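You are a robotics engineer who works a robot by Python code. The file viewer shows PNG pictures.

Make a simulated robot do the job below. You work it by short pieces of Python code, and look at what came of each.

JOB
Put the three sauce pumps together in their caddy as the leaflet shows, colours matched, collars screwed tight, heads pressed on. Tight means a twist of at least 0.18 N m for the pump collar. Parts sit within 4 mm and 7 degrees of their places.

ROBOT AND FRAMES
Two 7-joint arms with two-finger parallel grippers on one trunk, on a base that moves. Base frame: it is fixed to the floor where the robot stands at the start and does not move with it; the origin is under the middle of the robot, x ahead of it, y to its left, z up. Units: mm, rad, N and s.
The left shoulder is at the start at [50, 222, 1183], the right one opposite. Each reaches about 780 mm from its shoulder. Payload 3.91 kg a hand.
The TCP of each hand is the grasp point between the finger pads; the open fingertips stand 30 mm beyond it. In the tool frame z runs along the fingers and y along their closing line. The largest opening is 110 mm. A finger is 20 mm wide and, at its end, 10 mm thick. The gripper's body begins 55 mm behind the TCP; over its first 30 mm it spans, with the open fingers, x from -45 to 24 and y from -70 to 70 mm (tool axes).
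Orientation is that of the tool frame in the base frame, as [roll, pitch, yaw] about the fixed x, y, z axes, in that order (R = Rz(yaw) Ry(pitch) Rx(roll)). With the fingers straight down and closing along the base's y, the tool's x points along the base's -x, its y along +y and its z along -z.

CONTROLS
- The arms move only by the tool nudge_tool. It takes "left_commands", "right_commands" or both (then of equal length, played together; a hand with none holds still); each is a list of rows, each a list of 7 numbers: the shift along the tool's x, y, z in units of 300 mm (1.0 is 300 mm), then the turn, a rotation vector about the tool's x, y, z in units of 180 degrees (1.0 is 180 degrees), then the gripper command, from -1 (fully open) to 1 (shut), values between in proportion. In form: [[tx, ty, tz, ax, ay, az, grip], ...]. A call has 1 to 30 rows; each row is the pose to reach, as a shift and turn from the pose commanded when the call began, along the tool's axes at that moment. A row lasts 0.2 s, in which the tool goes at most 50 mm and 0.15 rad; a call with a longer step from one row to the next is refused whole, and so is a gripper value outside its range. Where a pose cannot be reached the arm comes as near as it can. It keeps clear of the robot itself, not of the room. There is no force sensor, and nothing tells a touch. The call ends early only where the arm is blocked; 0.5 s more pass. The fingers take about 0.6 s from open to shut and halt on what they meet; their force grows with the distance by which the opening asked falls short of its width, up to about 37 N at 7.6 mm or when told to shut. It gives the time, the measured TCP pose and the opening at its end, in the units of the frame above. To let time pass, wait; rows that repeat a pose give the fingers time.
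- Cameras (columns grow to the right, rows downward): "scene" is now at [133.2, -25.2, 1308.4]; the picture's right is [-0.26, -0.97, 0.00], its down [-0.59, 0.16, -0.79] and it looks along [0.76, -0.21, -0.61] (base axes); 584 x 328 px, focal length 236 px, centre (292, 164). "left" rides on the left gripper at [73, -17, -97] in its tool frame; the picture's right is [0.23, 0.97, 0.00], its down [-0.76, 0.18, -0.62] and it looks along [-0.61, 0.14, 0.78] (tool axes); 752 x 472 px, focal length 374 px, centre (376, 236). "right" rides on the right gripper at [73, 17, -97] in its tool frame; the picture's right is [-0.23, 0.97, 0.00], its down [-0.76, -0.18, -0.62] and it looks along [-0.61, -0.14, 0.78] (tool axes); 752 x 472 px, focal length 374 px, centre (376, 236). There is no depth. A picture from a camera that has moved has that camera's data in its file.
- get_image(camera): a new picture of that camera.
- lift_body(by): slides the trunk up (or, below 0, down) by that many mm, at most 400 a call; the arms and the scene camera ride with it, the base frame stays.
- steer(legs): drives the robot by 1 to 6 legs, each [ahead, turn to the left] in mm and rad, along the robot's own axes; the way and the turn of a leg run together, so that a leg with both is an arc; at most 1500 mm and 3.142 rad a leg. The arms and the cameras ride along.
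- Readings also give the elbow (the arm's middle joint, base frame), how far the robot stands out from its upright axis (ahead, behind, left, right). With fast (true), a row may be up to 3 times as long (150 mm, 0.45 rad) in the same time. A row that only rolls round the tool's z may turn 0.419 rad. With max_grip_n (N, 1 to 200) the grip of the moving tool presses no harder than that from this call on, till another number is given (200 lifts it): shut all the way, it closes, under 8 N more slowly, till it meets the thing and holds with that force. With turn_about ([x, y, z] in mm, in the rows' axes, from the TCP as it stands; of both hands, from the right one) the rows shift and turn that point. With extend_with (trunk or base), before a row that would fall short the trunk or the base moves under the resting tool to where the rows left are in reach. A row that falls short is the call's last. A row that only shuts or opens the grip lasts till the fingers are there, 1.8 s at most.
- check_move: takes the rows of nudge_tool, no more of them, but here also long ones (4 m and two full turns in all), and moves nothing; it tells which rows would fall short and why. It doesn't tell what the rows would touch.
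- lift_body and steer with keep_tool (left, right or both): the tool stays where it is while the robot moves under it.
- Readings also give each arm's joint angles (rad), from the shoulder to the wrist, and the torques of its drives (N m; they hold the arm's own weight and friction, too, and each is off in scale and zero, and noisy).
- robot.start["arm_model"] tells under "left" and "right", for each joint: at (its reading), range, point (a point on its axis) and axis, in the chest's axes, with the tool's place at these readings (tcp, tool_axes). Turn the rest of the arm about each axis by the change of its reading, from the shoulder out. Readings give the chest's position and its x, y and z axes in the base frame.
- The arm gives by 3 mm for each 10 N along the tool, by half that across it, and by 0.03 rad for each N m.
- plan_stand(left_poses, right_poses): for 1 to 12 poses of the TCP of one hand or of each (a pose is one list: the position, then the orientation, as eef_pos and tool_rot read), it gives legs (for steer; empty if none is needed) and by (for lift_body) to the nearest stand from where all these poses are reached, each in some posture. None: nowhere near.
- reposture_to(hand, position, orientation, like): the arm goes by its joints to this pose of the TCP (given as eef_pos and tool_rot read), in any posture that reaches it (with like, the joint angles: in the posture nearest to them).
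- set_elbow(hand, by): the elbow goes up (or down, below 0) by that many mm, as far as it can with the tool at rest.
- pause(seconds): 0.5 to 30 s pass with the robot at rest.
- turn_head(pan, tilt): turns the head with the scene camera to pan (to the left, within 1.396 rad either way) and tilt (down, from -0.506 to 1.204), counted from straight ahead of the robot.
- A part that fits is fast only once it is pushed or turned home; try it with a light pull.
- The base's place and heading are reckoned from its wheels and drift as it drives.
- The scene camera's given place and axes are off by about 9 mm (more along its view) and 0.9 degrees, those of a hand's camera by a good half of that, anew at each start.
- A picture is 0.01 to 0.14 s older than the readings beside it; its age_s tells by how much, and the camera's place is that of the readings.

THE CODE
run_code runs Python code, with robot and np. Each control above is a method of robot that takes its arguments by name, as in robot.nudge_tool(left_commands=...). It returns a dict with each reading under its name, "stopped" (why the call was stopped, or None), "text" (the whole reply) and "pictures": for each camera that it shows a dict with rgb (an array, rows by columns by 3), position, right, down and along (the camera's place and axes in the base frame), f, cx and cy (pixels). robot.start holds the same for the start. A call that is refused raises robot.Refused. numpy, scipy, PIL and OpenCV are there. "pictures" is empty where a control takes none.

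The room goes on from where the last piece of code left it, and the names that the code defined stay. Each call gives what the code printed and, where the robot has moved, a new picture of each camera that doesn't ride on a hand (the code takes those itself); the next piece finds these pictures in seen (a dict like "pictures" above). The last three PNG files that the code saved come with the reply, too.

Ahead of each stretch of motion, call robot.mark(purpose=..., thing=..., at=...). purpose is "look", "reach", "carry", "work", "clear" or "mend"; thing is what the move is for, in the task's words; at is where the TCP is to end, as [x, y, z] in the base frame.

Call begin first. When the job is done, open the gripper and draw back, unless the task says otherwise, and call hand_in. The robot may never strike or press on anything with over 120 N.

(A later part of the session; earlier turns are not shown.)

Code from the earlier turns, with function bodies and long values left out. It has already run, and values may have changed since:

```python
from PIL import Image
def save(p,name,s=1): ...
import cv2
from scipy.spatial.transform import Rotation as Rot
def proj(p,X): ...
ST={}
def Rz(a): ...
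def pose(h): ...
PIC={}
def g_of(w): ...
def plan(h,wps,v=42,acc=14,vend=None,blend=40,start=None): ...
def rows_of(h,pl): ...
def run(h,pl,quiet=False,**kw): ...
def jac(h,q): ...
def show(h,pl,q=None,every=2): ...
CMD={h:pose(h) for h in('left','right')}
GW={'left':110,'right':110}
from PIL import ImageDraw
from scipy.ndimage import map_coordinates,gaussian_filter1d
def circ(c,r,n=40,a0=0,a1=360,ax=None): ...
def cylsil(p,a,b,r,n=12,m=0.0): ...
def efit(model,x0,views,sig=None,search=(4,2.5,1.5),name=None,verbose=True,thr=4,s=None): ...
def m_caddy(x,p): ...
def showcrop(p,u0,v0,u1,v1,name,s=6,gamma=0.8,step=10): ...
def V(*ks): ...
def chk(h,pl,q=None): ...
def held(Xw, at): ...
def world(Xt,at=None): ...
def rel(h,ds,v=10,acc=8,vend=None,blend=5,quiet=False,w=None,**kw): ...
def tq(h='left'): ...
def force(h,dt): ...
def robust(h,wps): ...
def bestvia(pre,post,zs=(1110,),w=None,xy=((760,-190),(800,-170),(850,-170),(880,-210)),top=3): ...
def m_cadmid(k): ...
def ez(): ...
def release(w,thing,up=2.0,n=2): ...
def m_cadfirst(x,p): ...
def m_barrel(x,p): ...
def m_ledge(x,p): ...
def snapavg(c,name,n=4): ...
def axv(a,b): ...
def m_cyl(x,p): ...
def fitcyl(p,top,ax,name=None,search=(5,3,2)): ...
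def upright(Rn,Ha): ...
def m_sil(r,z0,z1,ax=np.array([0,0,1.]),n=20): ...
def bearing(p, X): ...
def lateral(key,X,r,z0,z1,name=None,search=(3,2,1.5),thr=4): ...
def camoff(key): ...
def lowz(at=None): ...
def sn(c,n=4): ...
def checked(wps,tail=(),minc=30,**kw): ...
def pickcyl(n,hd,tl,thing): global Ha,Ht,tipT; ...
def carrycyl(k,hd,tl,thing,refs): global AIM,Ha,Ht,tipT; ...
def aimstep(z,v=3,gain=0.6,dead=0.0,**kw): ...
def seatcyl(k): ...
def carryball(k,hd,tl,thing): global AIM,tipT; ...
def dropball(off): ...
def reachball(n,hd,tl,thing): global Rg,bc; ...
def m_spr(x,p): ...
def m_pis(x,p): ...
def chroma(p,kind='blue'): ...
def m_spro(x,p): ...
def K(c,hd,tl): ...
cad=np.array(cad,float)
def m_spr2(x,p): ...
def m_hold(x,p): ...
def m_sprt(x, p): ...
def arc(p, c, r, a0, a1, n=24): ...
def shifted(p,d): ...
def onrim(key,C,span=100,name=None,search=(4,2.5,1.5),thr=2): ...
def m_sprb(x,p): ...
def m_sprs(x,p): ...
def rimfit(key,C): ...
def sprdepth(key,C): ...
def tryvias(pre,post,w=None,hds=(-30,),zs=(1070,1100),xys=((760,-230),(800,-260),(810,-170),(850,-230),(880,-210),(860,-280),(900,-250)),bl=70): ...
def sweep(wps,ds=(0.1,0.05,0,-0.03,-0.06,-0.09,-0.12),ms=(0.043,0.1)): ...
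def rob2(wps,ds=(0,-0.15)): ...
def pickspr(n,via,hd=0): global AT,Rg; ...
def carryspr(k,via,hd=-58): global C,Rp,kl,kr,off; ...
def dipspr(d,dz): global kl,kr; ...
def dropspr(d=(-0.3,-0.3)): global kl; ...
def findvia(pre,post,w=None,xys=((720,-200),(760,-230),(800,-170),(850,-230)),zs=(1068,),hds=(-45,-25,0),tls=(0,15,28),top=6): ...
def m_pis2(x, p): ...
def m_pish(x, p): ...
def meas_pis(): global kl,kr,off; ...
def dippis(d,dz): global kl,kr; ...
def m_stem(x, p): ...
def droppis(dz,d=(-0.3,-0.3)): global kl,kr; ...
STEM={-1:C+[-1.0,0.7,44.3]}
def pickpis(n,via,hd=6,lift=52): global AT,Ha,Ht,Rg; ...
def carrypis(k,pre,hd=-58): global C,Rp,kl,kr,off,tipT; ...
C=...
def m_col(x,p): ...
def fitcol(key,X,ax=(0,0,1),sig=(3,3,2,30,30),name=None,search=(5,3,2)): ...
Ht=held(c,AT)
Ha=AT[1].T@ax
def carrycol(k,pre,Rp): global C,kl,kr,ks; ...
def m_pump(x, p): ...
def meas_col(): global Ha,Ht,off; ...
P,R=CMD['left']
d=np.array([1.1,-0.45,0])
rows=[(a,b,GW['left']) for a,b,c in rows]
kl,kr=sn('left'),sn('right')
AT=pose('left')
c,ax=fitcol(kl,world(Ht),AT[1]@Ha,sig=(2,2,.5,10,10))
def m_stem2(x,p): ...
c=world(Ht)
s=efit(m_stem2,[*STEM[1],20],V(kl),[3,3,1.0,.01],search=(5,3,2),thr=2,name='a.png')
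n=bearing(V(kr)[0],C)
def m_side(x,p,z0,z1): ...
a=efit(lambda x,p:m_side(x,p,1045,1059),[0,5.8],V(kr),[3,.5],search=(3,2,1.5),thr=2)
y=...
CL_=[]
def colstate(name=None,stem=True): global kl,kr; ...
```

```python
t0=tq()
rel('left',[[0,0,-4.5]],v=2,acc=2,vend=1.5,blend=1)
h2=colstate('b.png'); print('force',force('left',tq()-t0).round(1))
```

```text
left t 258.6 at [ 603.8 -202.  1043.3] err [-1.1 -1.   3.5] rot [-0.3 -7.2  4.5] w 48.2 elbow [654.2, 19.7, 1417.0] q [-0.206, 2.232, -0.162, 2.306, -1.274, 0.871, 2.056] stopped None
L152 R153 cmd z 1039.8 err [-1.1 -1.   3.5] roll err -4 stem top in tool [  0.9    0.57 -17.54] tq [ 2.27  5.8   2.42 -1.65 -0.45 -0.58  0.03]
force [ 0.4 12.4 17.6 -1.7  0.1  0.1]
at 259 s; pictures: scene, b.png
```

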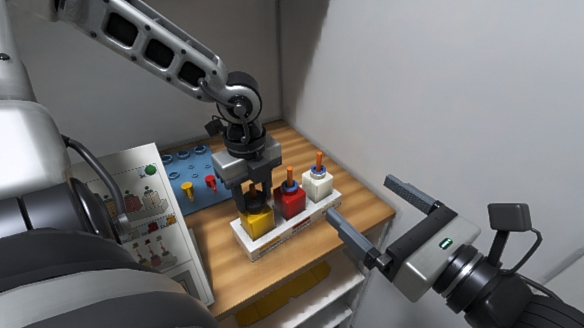

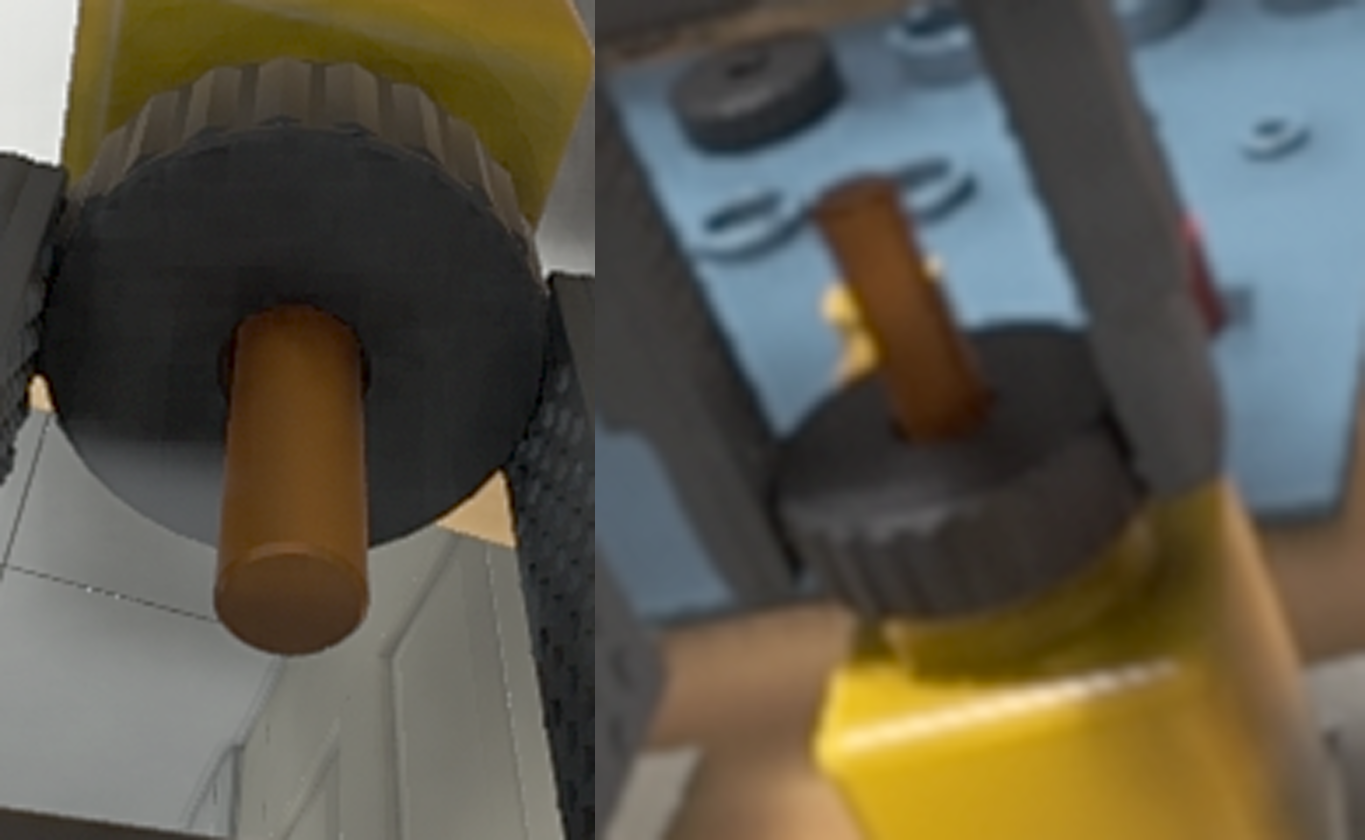

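```python
def force3(dt,at=25):
    J=jac('left',ST['left_joint angles']).copy(); J[:3]*=0.3
    r=pose('left')[1]@[0,0,at/1000.]; Jp=J[:3]+np.cross(J[3:].T,r).T
    w=1/np.array([.4,.4,.25,.25,.08,.08,.05]); F=np.linalg.lstsq(Jp.T*w[:,None],-dt*w,rcond=None)[0]; return F.round(1),(dt+Jp.T@F).round(2)
print(force3(tq()-t0))
save(PIC[kl],'left.png',2)
for key in ('L143','L148','L150','L152'):
    p=V(key)[0]
    x=efit(m_caddy,cad,[p],[3,3,3,1,.01,.01,.01,.01],search=(4,2.5,1.5),verbose=False,name='a.png' if key=='L152' else None)
    c=world(Ht,PIC[key]['tcp']); print(key,'caddy seen at',(x[:4]-cad[:4]).round(2),'collar top, corrected',(c-(x[:3]-cad[:3])-C).round(2))
```

```text
(array([-0.9,  3.2, 13.2]), array([-1.06, -0.41,  0.55, -0.28,  0.02,  0.06, -0.04]))
L143 caddy seen at [-0.06 -1.21 -1.66 -0.04] collar top, corrected [ 0.14  0.65 54.61]
L148 caddy seen at [-0.62 -1.16 -1.74  0.01] collar top, corrected [ 1.41 -0.41 23.19]
L150 caddy seen at [ 0.41  0.03 -1.26 -0.01] collar top, corrected [ 1.45 -0.31 14.51]
L152 caddy seen at [-0.51 -0.25 -2.77  0.07] collar top, corrected [ 0.57 -0.41 14.32]
at 259 s; pictures: left.png, a.png
```

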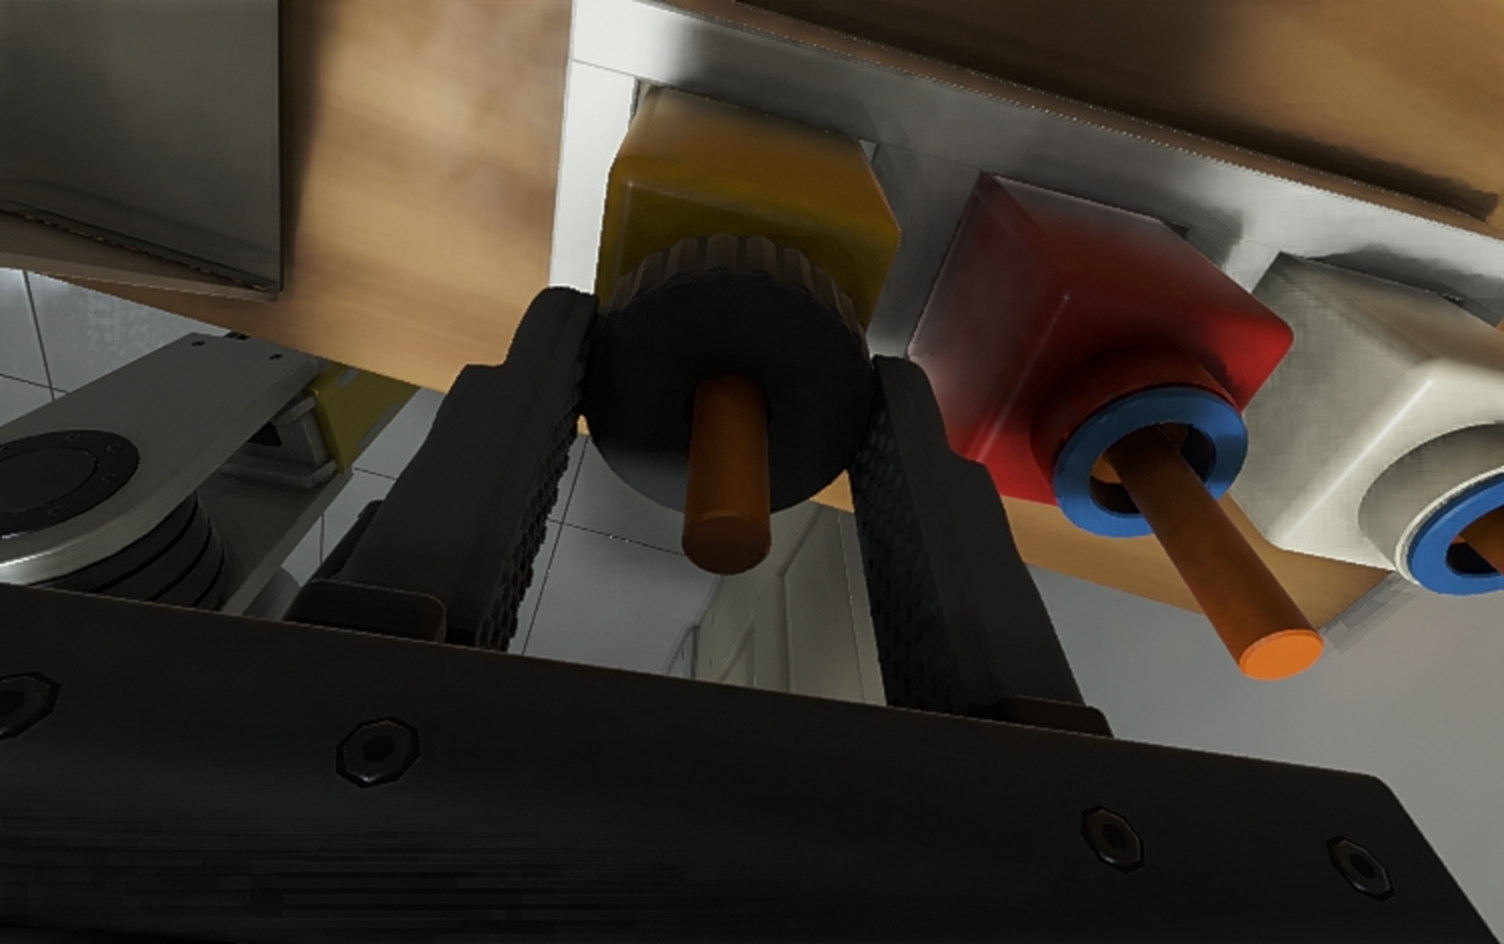

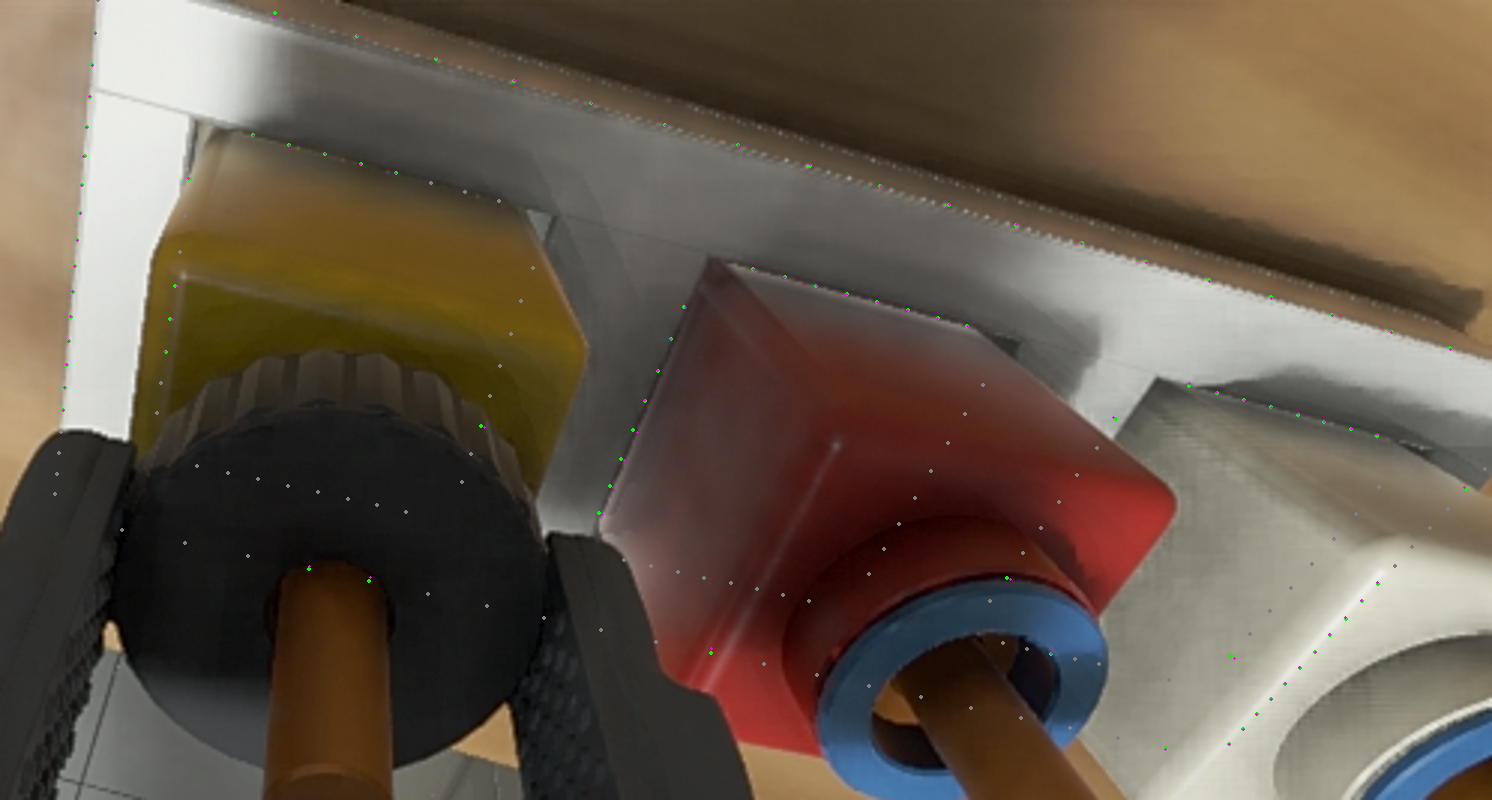

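```python
def heading(R): return np.degrees(np.arctan2(R[1,0],R[0,0]))
def turn(deg,dz=0,w=None,step=0.36,first=0,dxy=(0,0),pivot=None,**kw):
    # clockwise from above for deg>0; 'first' is a height change made in the first row
    P,R=CMD['left']; w=GW['left'] if w is None else w; a=np.radians(deg); n=max(1,int(np.ceil(abs(a)/step-1e-6)))
    if n>=3:
        n+=1; s=np.ones(n); s[0]=s[-1]=0.5; s=np.cumsum(s)/s.sum()
    else: s=np.arange(1,n+1)/n
    rows=[]
    for t in s:
        Rt=Rz(-a*t)@R; Pt=P+[dxy[0]*t,dxy[1]*t,first+dz*t]
        if pivot is not None: Pt=Pt+R@pivot-Rt@pivot
        rows.append((Pt,Rt,w))
    return rows
robot.mark(purpose='work',thing='pump collar',at=(CMD['left'][0]+[0,0,-6]).tolist())
rows=turn(120,dz=-1.0,first=1.8,step=0.3)
try: run('left',rows)
except robot.Refused as e: print('refused',e)
h=colstate('b.png'); print('force',force3(tq()-t0))
def colpose(key,name=None):
    x=efit(m_caddy,cad,V(key),[3,3,3,1,.01,.01,.01,.01],search=(5,2.5,1.5),verbose=False,name=name)
    c=world(Ht,PIC[key]['tcp']); print(key,'caddy seen at',(x[:4]-cad[:4]).round(2),'collar top - rim',(c-(x[:3]-cad[:3])-C).round(2))
colpose(kl); save(PIC[kl],'left.png',1.5)
```

```text
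left t 260.6 at [ 605.  -201.1 1042.5] err [ 0.1 -0.1  1.9] rot [-5.1 -5.2  4.9] w 48.0 elbow [675.5, 46.4, 1364.3] q [-0.14, 2.012, -0.119, 2.309, -1.408, 1.084, 0.026] stopped None
L154 R155 cmd z 1040.6 err [ 0.1 -0.1  1.9] roll err -5 stem top in tool [ -0.17  -0.86 -19.43] tq [ 3.73  6.52  3.35 -0.65 -0.19 -0.32 -0.03]
force (array([0.9, 1.2, 5. ]), array([-1.09, -0.36,  0.65,  0.36, -0.09,  0.05, -0.1 ]))
L154 caddy seen at [ 0.34  0.72 -1.19 -0.06] collar top - rim [ 0.15 -0.69 11.93]
at 261 s; pictures: scene, b.png, left.png
```

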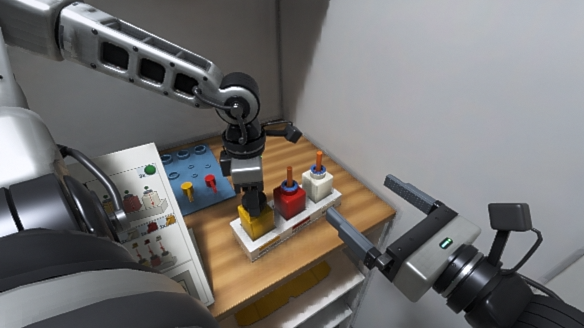

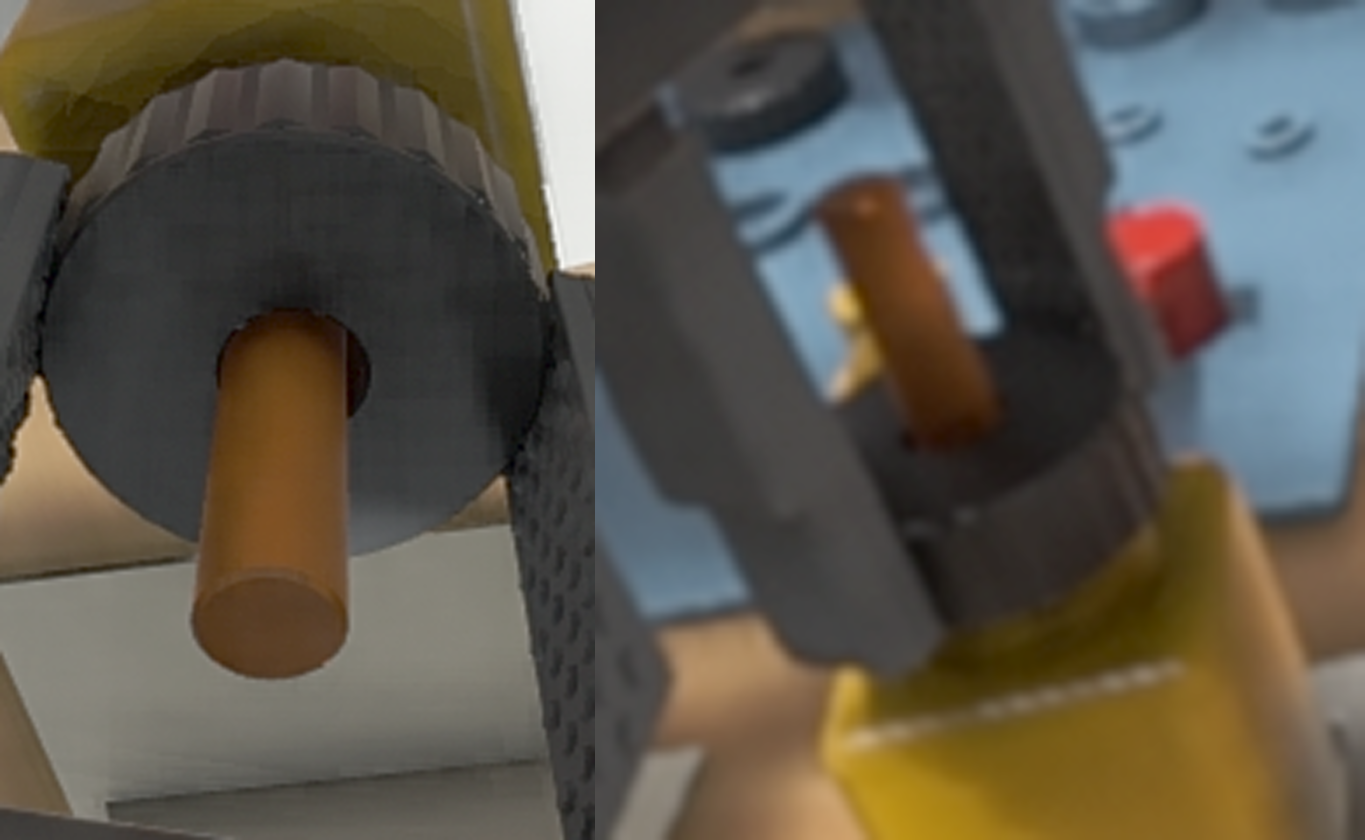

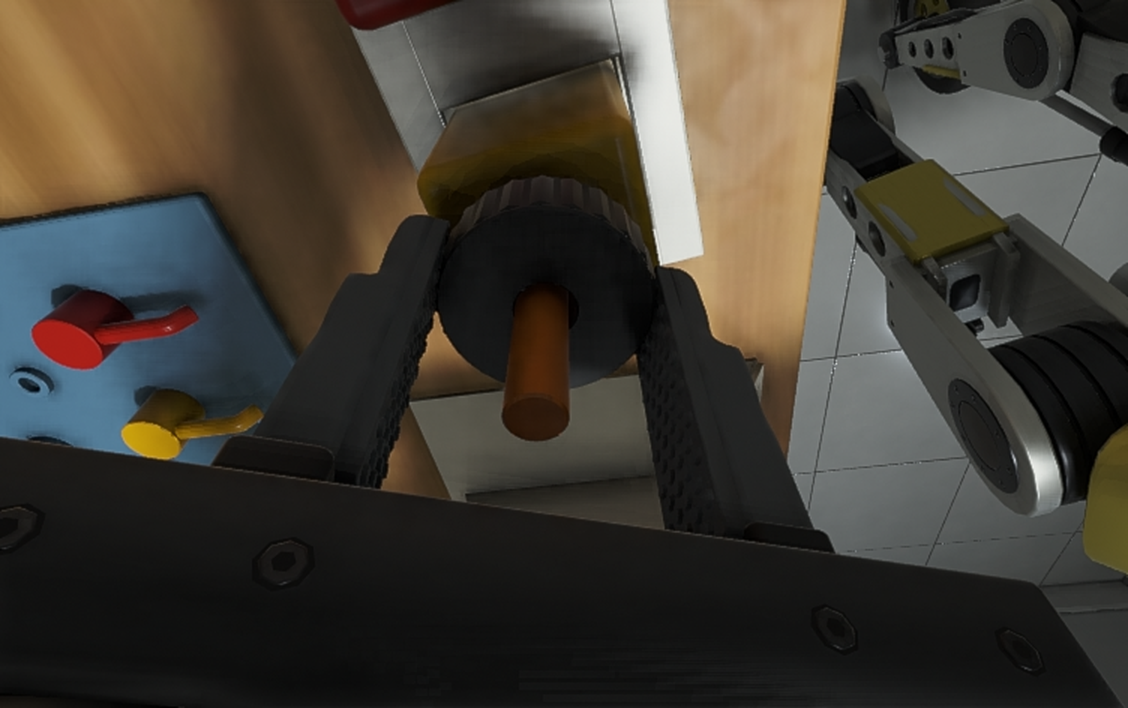

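```python
rows=turn(125,dz=-1.6,step=0.36); show('left',rows,every=1)
c,er,q=chk('left',rows); assert c>35 and er<1
txt=robot.check_move(left_commands=[[float(x) for x in r] for r in rows_of('left',rows)])['text']; print(txt); assert 'fall short' not in txt
run('left',rows)
h=colstate('b.png'); print('force',force3(tq()-t0)); colpose(kl); save(PIC[kr],'right.png',2)
```

```text
0 [ 605. -201. 1040.] 0.1 71 72 [ 679.   47. 1359.] [-0.14  2.   -0.11  2.31 -1.41  1.1  -0.14]
1 [ 605. -201. 1040.] 0.1 68 53 [ 681.   49. 1353.] [-0.14  1.97 -0.11  2.31 -1.42  1.12 -0.45]
2 [ 605. -201. 1040.] 0.1 66 46 [ 683.   51. 1347.] [-0.13  1.95 -0.1   2.31 -1.43  1.14 -0.75]
3 [ 605. -201. 1040.] 0.1 64 54 [ 684.   53. 1342.] [-0.13  1.93 -0.1   2.31 -1.44  1.16 -1.06]
4 [ 605. -201. 1040.] 0.1 62 59 [ 686.   55. 1337.] [-0.12  1.92 -0.1   2.31 -1.45  1.18 -1.37]
5 [ 605. -201. 1039.] 0.1 60 55 [ 687.   56. 1332.] [-0.12  1.9  -0.09  2.3  -1.46  1.2  -1.68]
6 [ 605. -201. 1039.] 0.1 58 64 [ 688.   57. 1328.] [-0.11  1.88 -0.09  2.3  -1.47  1.21 -1.99]
7 [ 605. -201. 1039.] 0.1 57 70 [ 689.   58. 1326.] [-0.11  1.88 -0.09  2.3  -1.47  1.22 -2.14]
rows 8 clear arm/hand [57 46] ik err 0.1 q end [-0.11  1.88 -0.09  2.3  -1.47  1.22 -2.14] elbow [ 689.   58. 1326.]
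every row is in reach
left t 262.5 at [ 604.7 -201.5 1039.2] err [-0.2 -0.5  0.2] rot [-8.1 -7.7 11.3] w 48.0 elbow [689.6, 57.9, 1328.7] q [-0.117, 1.881, -0.079, 2.311, -1.48, 1.215, -2.124] stopped None
L156 R157 cmd z 1039.0 err [-0.2 -0.5  0.2] roll err -11 stem top in tool [ -0.76   0.82 -21.28] tq [ 3.23  8.26  3.37  0.1   0.03  0.29 -0.01]
force (array([ 1. , -2.1,  1. ]), array([-1.87,  0.76,  0.74,  0.81, -0.14,  0.01, -0.08]))
L156 caddy seen at [ 0.7   0.56 -2.68 -0.06] collar top - rim [-0.18 -0.27 10.12]
at 262 s; pictures: scene, b.png, right.png
```

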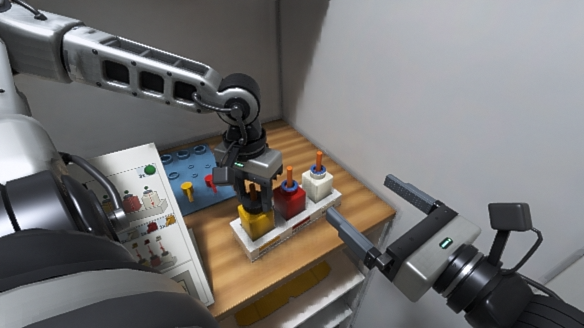

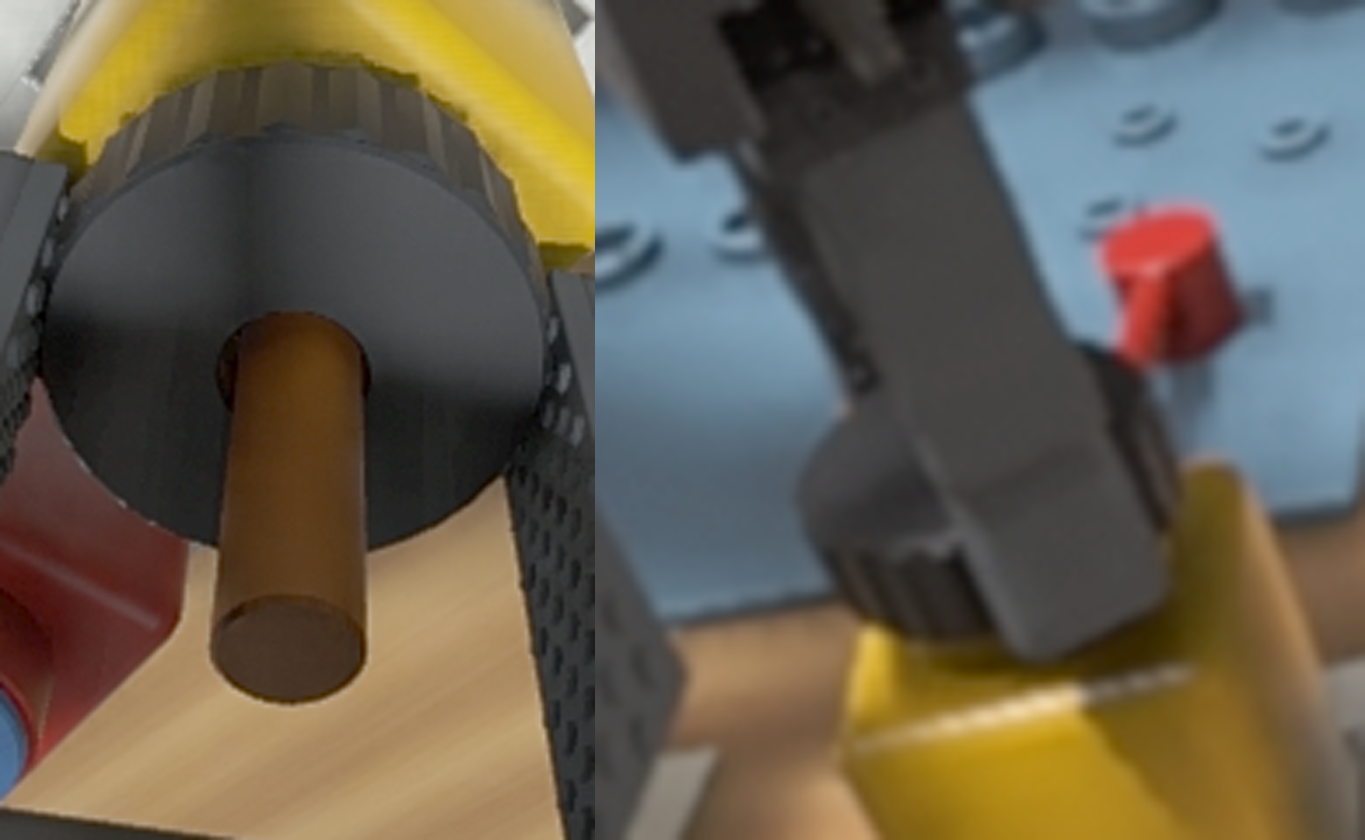

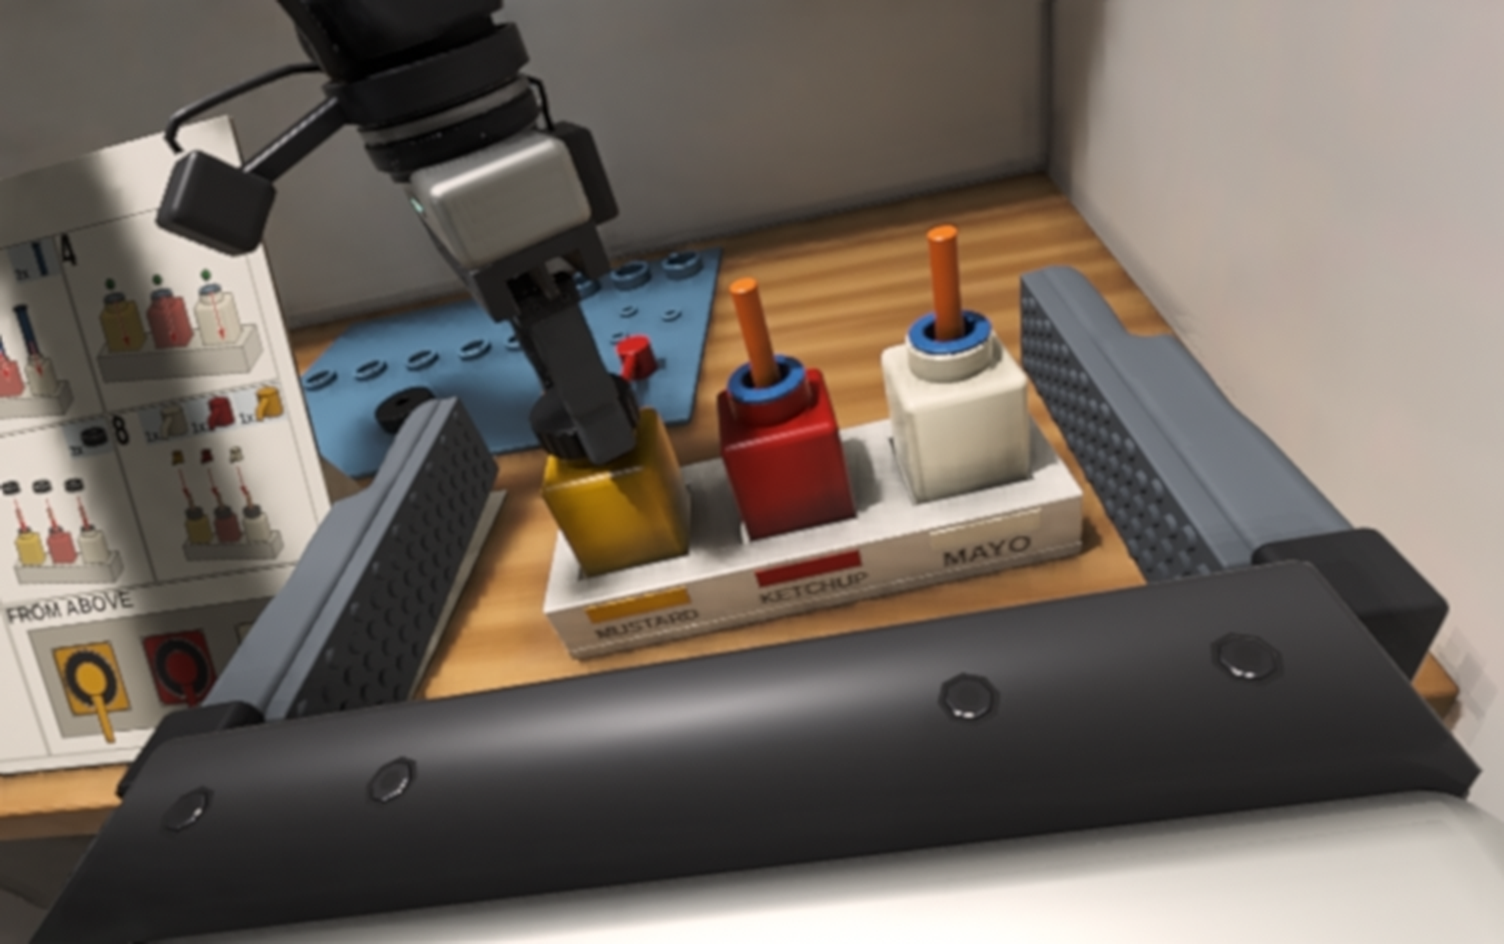

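```python
print(g_of(60),g_of(0),g_of(110))
az=-np.linspace(0,255/180,12)[1:]
print(robot.check_move(left_commands=[[0,0,0,0,0,float(a),float(g_of(60))] for a in az])['text'])
rows=turn(-255,w=60,step=0.41); print(np.round(rows_of('left',rows),3)); show('left',rows,every=2)
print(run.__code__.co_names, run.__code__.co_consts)
```

```text
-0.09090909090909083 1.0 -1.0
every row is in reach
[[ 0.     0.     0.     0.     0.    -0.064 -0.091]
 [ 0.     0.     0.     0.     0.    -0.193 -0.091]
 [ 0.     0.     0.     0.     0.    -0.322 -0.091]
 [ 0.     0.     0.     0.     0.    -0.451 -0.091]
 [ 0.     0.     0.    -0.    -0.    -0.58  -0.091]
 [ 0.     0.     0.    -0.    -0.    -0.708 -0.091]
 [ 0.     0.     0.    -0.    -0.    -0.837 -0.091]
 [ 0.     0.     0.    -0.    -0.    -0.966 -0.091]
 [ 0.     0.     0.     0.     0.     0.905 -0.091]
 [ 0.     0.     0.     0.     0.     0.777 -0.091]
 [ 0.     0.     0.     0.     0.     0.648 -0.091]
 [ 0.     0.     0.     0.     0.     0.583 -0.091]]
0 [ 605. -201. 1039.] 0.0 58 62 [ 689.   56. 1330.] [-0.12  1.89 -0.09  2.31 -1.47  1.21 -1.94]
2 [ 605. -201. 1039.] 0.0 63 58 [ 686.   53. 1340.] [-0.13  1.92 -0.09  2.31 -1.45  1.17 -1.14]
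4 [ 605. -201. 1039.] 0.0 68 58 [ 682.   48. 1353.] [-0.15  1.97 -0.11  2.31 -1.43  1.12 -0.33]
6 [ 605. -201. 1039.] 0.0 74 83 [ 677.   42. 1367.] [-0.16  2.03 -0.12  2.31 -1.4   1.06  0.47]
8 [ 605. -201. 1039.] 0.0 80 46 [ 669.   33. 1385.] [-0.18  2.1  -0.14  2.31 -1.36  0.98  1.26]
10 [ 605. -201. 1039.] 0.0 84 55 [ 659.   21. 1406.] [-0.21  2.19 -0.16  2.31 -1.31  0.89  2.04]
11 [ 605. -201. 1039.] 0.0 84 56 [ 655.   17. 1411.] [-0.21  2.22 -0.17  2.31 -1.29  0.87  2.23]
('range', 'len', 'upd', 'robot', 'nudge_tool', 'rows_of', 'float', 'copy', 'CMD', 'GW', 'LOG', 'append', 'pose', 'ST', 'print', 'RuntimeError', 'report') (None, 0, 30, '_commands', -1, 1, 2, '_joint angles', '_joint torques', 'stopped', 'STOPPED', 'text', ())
at 262 s; pictures: scene
```

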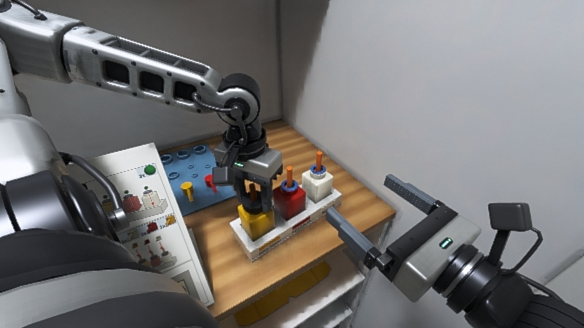

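```python
_rows_of0=globals().get('_rows_of0',rows_of)
def rows_of(h,pl):
    A=np.array(_rows_of0(h,pl),float); prev=np.zeros(3)
    for r in A:
        v=r[3:6]; n=np.linalg.norm(v)
        if n>1e-6:
            alt=v*(1-2/n)
            if np.linalg.norm(alt-prev)<np.linalg.norm(v-prev): r[3:6]=alt
        prev=r[3:6].copy()
    return A
def backswing(deg,N,dz=0,dxy=(0,0)):
    P,R=CMD['left']; rows=[(P,R,60)]+turn(-deg,dz=dz,w=60,step=0.41,dxy=dxy); rows[-1]=(rows[-1][0],rows[-1][1],55)
    c,er,q=chk('left',rows); assert c>30 and er<1
    run('left',rows+[(rows[-1][0],rows[-1][1],0)],max_grip_n=N)
backswing(255,3.5)
h=colstate('a.png'); print('force',force3(tq()-t0),'w',ST['left_grip_width']); colpose(kl)
```

```text
rows 13 clear arm/hand [57 46] ik err 0.0 q end [-0.21  2.22 -0.17  2.31 -1.29  0.87  2.23] elbow [ 655.   17. 1412.]
left t 266.9 at [ 604.5 -201.5 1038.2] err [-0.4 -0.5 -0.8] rot [ 2.6 -5.4 -1.1] w 48.7 elbow [658.0, 12.7, 1407.7] q [-0.22, 2.224, -0.159, 2.304, -1.292, 0.871, 2.238] stopped None
L158 R159 cmd z 1039.0 err [-0.4 -0.5 -0.8] roll err 1 stem top in tool [ -0.33   0.61 -23.08] tq [ 5.72  7.83  3.72 -1.64 -0.1   0.   -0.01]
force (array([ 0.1, -0.2, -1.3]), array([-0.41, -0.01,  0.12, -0.25,  0.05,  0.02, -0.08])) w 48.7
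L158 caddy seen at [-0.59 -0.36 -0.06 -0.1 ] collar top - rim [1.34 0.32 6.51]
at 267 s; pictures: scene, a.png
```

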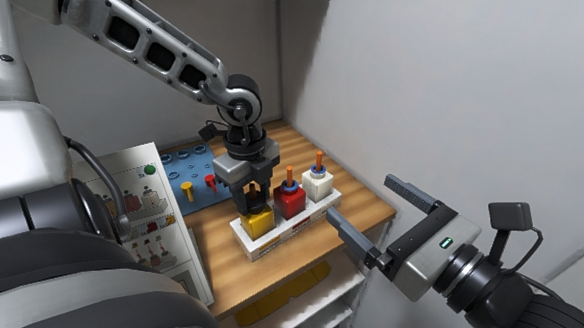

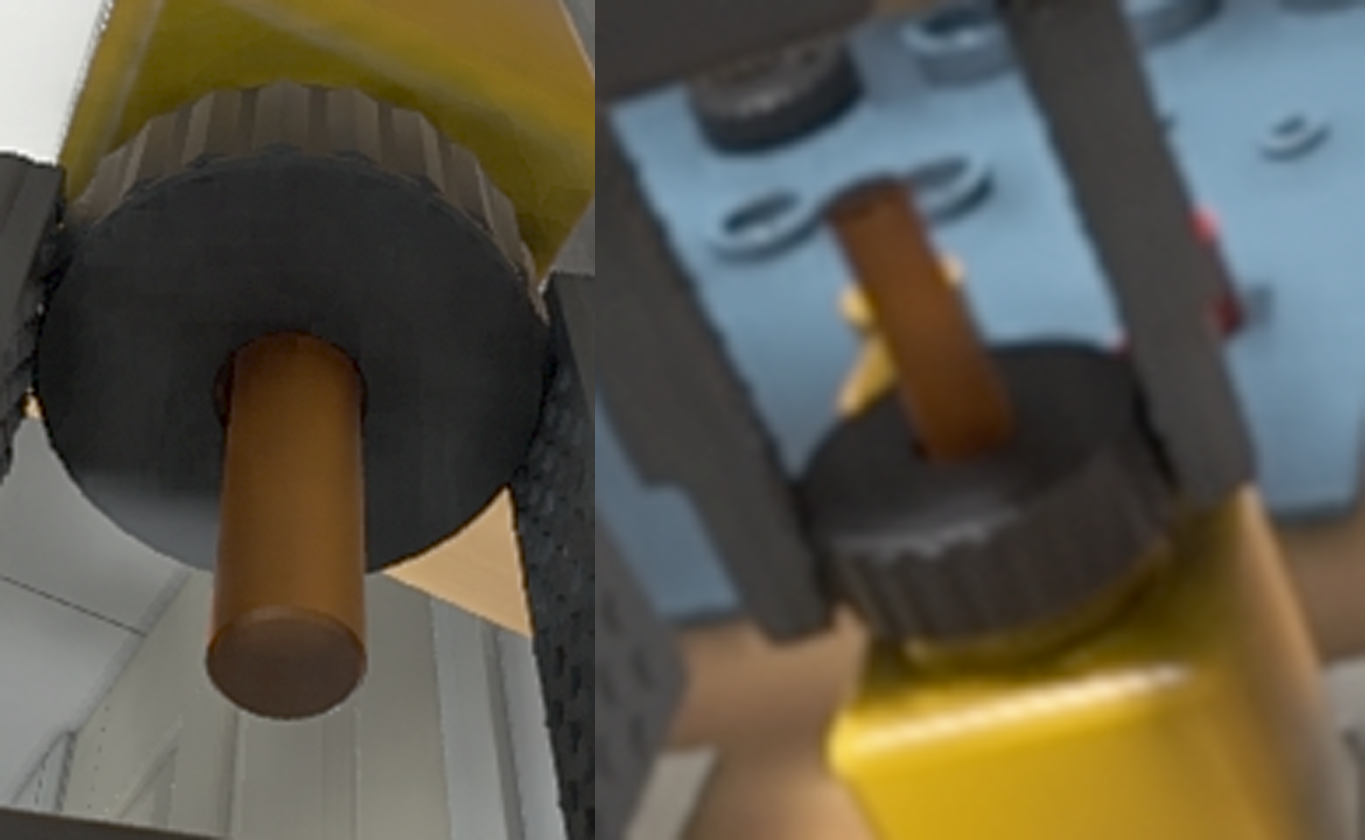

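```python
def protr(key,z0=None,name=None,verbose=True):
    p=V(key)[0]; AT=PIC[key]['tcp']; c=world(Ht,AT)
    def mc(x,p): return [arc(p,x[:3],24.05,-150,150,60),arc(p,x[:3],7.2,-70,70,14)]
    best=None
    for dz in (0,2,-2,4):
        x=efit(mc,c+[0,0,dz],[p],[3,3,3],search=(5,3,2),thr=1.5,verbose=False)
        C_=mc(x,p); sc_=0
        for X in C_:
            X=X[0] if isinstance(X,tuple) else X
        if best is None: best=[x]
        else: best.append(x)
    x=np.median(best,0)
    s=None
    for z in ([z0] if z0 else [1062.5]):
        s=efit(lambda y,p:[arc(p,[y[0],y[1],y[2]-0.9],5.9,-180,180,30)],[x[0],x[1],z],[p],[.05,1,3],search=(9,4,2),thr=2,verbose=False)
    if name: efit(mc,x,[p],[3,3,3],search=(2,),thr=1.5,verbose=False,name=name)
    if verbose: print(key,'collar in tool',held(x,AT).round(2),'spread',np.ptp(best,axis=0).round(1),'stem out %.2f'%(s[2]-x[2]))
    return held(x,AT),s[2]-x[2]
for key in ('L148','L150','L152','L154','L156','L158'): protr(key,name='a.png' if key=='L158' else None)
# right camera: the collar's upper far edge, with the caddy as the reference
def colz_r(key,z0,name=None):
    p=V(key)[0]; d=efit(m_caddy,cad,[p],[3,3,.01,.3,.01,.01,.01,.01],search=(3,2,1.5),verbose=False)[:2]-cad[:2]
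    p=shifted(p,[*d,0]); n=bearing(p,C)
    x=efit(lambda x,p:[arc(p,[*(C[:2]+n*x[0]),x[1]],24.05,115,245,30),arc(p,[*(C[:2]+n*x[0]),x[1]-17],24.4,-45,45,20)],[0,z0],[p],[.7,3],search=(4,2.5,1.5),thr=3,verbose=False,name=name)
    return x.round(2)
for key,z in (('R149',1038),('R151',1029),('R153',1029),('R159',1025)): print(key,colz_r(key,z,name='b.png' if key=='R159' else None))
```

```text
L148 collar in tool [ 1.31 -0.07 14.64] spread [2.2 0.8 6.8] stem out 24.21
L150 collar in tool [ 1.47 -0.08 14.41] spread [2.8 0.7 7.3] stem out 32.40
L152 collar in tool [ 1.22 -0.05 14.72] spread [2.6 1.2 8.6] stem out 32.80
L154 collar in tool [ 1.29 -0.05 14.11] spread [0.4 1.4 5. ] stem out 37.40
L156 collar in tool [-0.29  0.23 15.82] spread [2.1 2.5 7.5] stem out 37.69
L158 collar in tool [ 0.73 -0.11 11.35] spread [1.9 1.6 7.2] stem out 35.48
R149 [  -0.42 1039.04]
R151 [   0.21 1028.28]
R153 [   0.42 1028.19]
R159 [  -0.24 1025.07]
at 267 s; pictures: a.png, b.png
```

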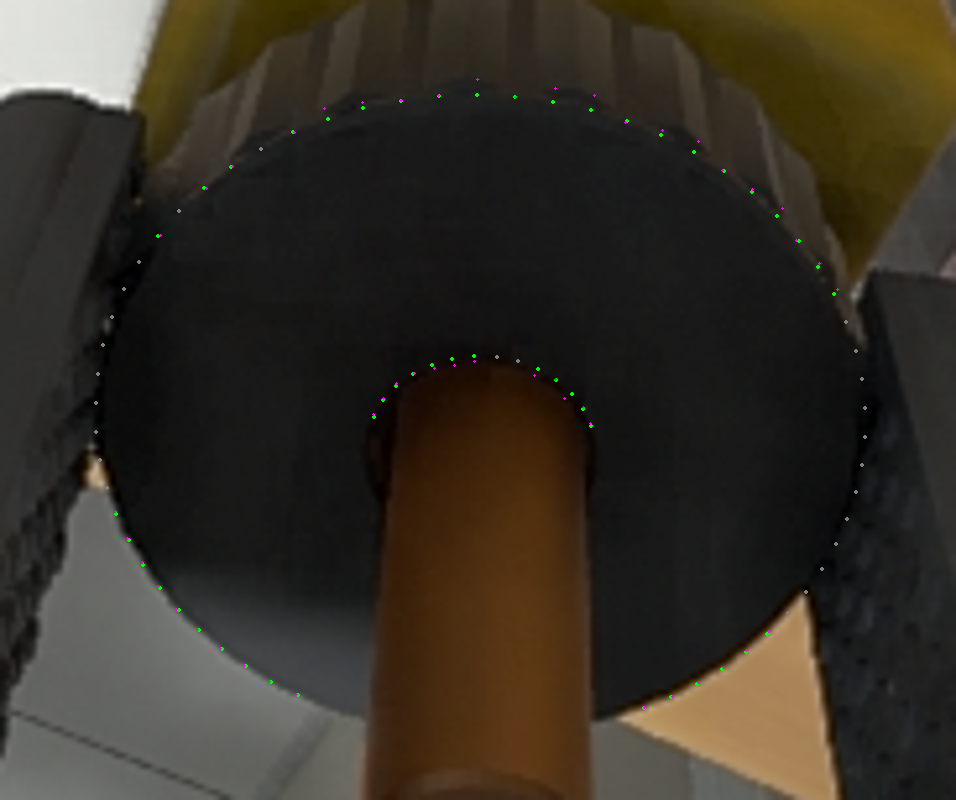

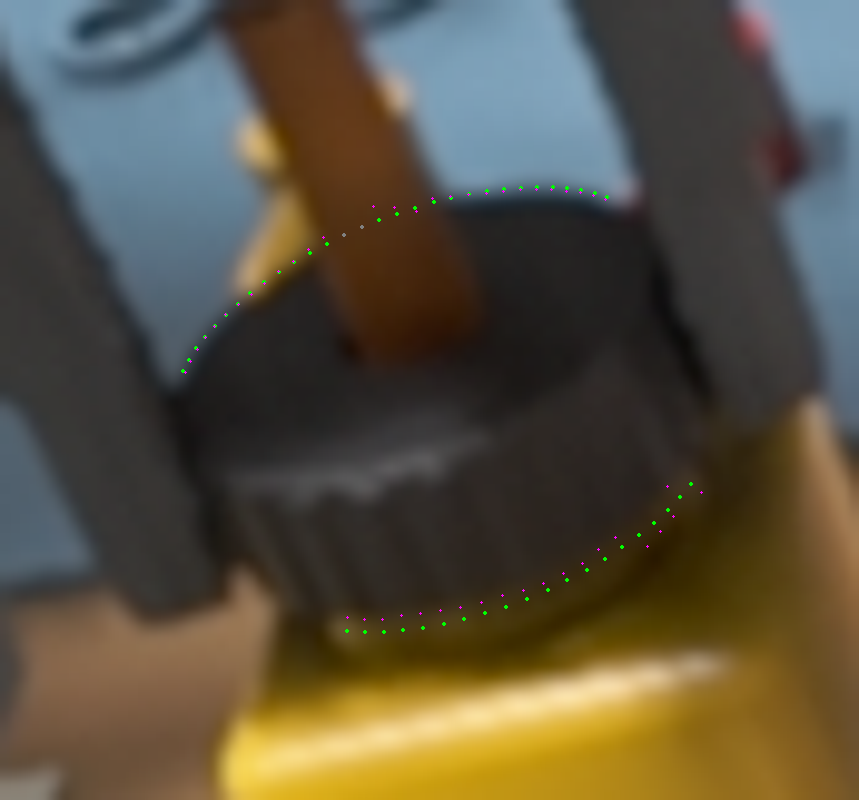

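```python
def stroke(deg,dz,step=0.38,**kw):
    rows=turn(deg,dz=dz,step=step); c,er,q=chk('left',rows); assert c>30 and er<1
    run('left',rows,**kw)
stroke(255,-2.8)
h=colstate('a.png'); print('force',force3(tq()-t0),'w',ST['left_grip_width']); colpose(kl); print(colz_r(kr,1022,name='b.png'))
```

```text
rows 13 clear arm/hand [53 46] ik err 0.0 q end [-0.11  1.87 -0.09  2.3  -1.48  1.23 -2.14] elbow [ 689.   58. 1322.]
left t 270.1 at [ 605.5 -201.4 1035.6] err [ 0.6 -0.4 -0.6] rot [-3.4 -5.6  1.3] w 47.3 elbow [688.8, 57.6, 1326.3] q [-0.134, 1.871, -0.077, 2.307, -1.492, 1.215, -2.131] stopped None
L160 R161 cmd z 1036.2 err [ 0.6 -0.4 -0.6] roll err -1 stem top in tool [ -0.69   1.12 -26.18] tq [ 4.84  8.06  3.84 -0.94 -0.03  0.22  0.08]
force (array([ 0.4, -1.5, -1.7]), array([-1.08,  0.16,  0.44,  0.15, -0.03,  0.01,  0.01])) w 47.3
L160 caddy seen at [ 1.12 -0.23 -1.45 -0.02] collar top - rim [0.16 0.69 5.3 ]
[   0.32 1022.7 ]
at 270 s; pictures: scene, a.png, b.png
```

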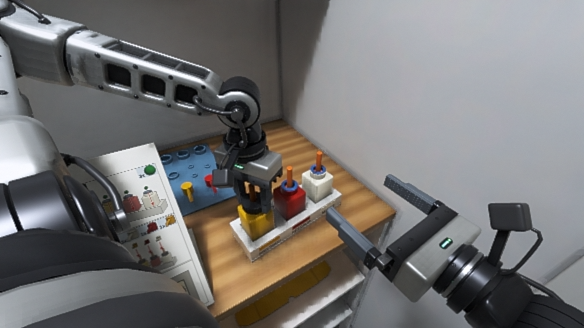

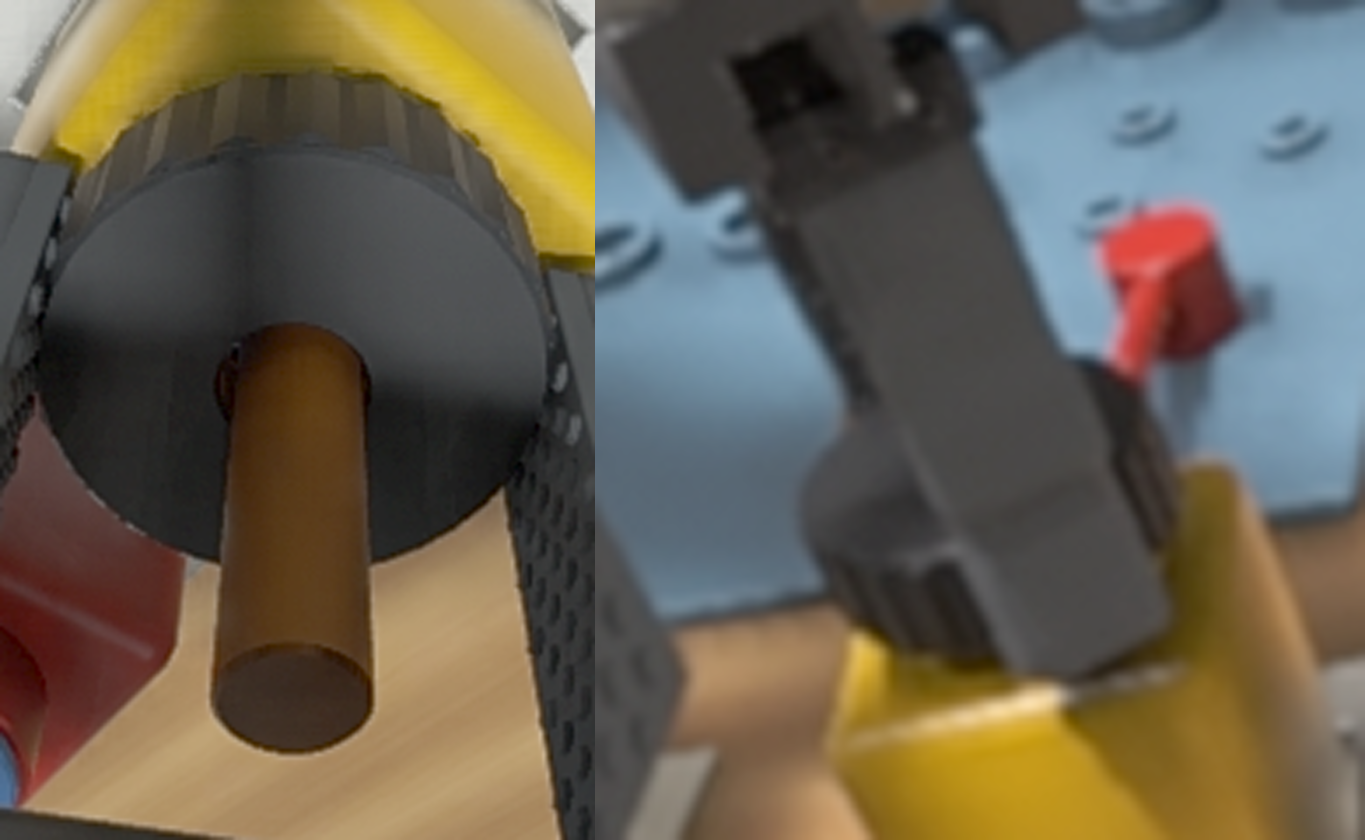

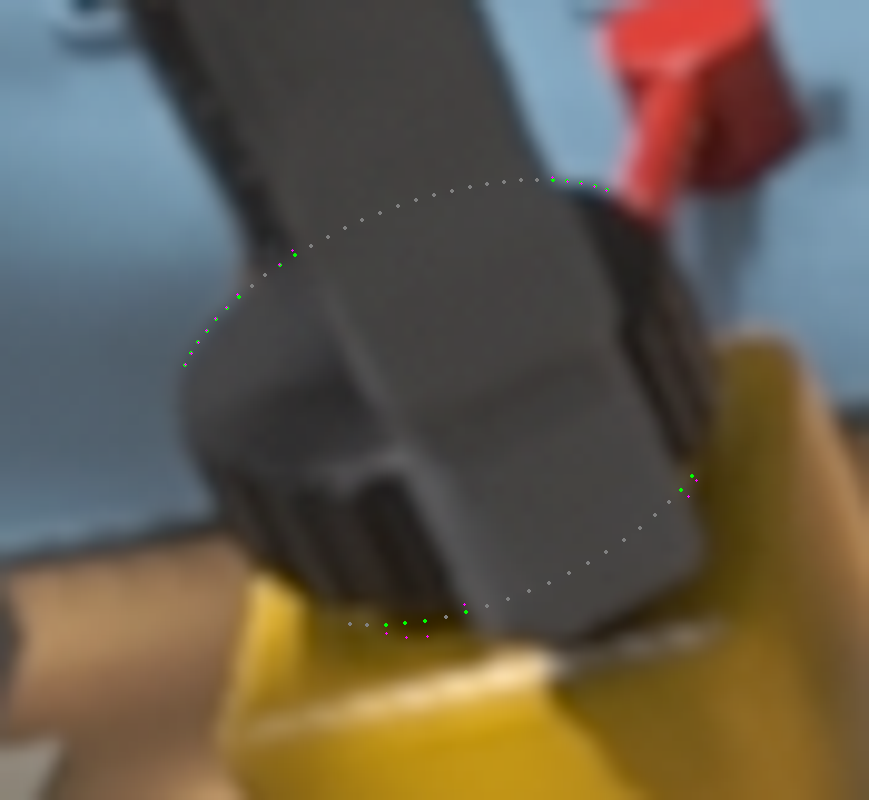

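```python
def colfit(key):
    p=V(key)[0]; AT=PIC[key]['tcp']; best=None
    def mc(x,p): return [arc(p,x[:3],24.05,100,260,40),arc(p,x[:3],24.05,-100,100,40),arc(p,x[:3],7.2,-70,70,14)]
    g=gaussian_filter1d(gaussian_filter1d(p['rgb'].astype(float).sum(2),0.7,0),0.7,1)
    # find the stem's foot (the hole's near edge) along the middle column
    o=p['rgb'][170:215,358:369].astype(float).mean(1); o=(o[:,0]-o[:,2])/(o.sum(1)+10); v=170+np.argmax(o>0.5*(o[:6].mean()+o[-8:].mean()))
    zs=np.arange(6,24,0.1); vs=[proj(p,world([7.5,0,z],AT))[1] for z in zs]; z=zs[np.argmin(np.abs(np.array(vs)-v))]
    x=efit(mc,world([0.3,0,z],AT),[p],[.7,2,2],search=(3,2),thr=1.5,verbose=False); return x
def ribs(keys,name='c.png'):
    ims=[]
    for key in keys:
        p=V(key)[0]; AT=PIC[key]['tcp']; c=colfit(key); h=held(c,AT); print(key,'collar in tool',h.round(2))
        a=np.radians(np.arange(-60,60,0.1)); z=np.arange(-3,21,0.2)
        X=np.array([[world(h+[24.4*np.cos(t),24.4*np.sin(t),zz],AT) for t in a] for zz in z[::-1]])
        uv=proj(p,X.reshape(-1,3)).reshape(len(z),len(a),2).astype(np.float32)
        im=cv2.remap(p['rgb'],uv[...,0]-0.5,uv[...,1]-0.5,cv2.INTER_CUBIC); im=(255*(im/255.)**0.5).astype(np.uint8)
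        im=Image.fromarray(im); d=ImageDraw.Draw(im); d.text((3,3),key,fill='red')
        for t in range(-45,46,15): d.line([(600+10*t,0),(600+10*t,12)],fill='red')
        ims.append(np.array(im))
    Image.fromarray(np.vstack(ims)).save(name)
ribs(['L152','L154','L156','L158','L160'])
```

```text
L152 collar in tool [ 1.2  -0.05 14.78]
L154 collar in tool [ 1.26 -0.05 14.14]
L156 collar in tool [-0.21  0.24 15.65]
L158 collar in tool [ 0.03 -0.02 12.02]
L160 collar in tool [-0.3   0.33 13.56]
at 270 s; pictures: c.png
```

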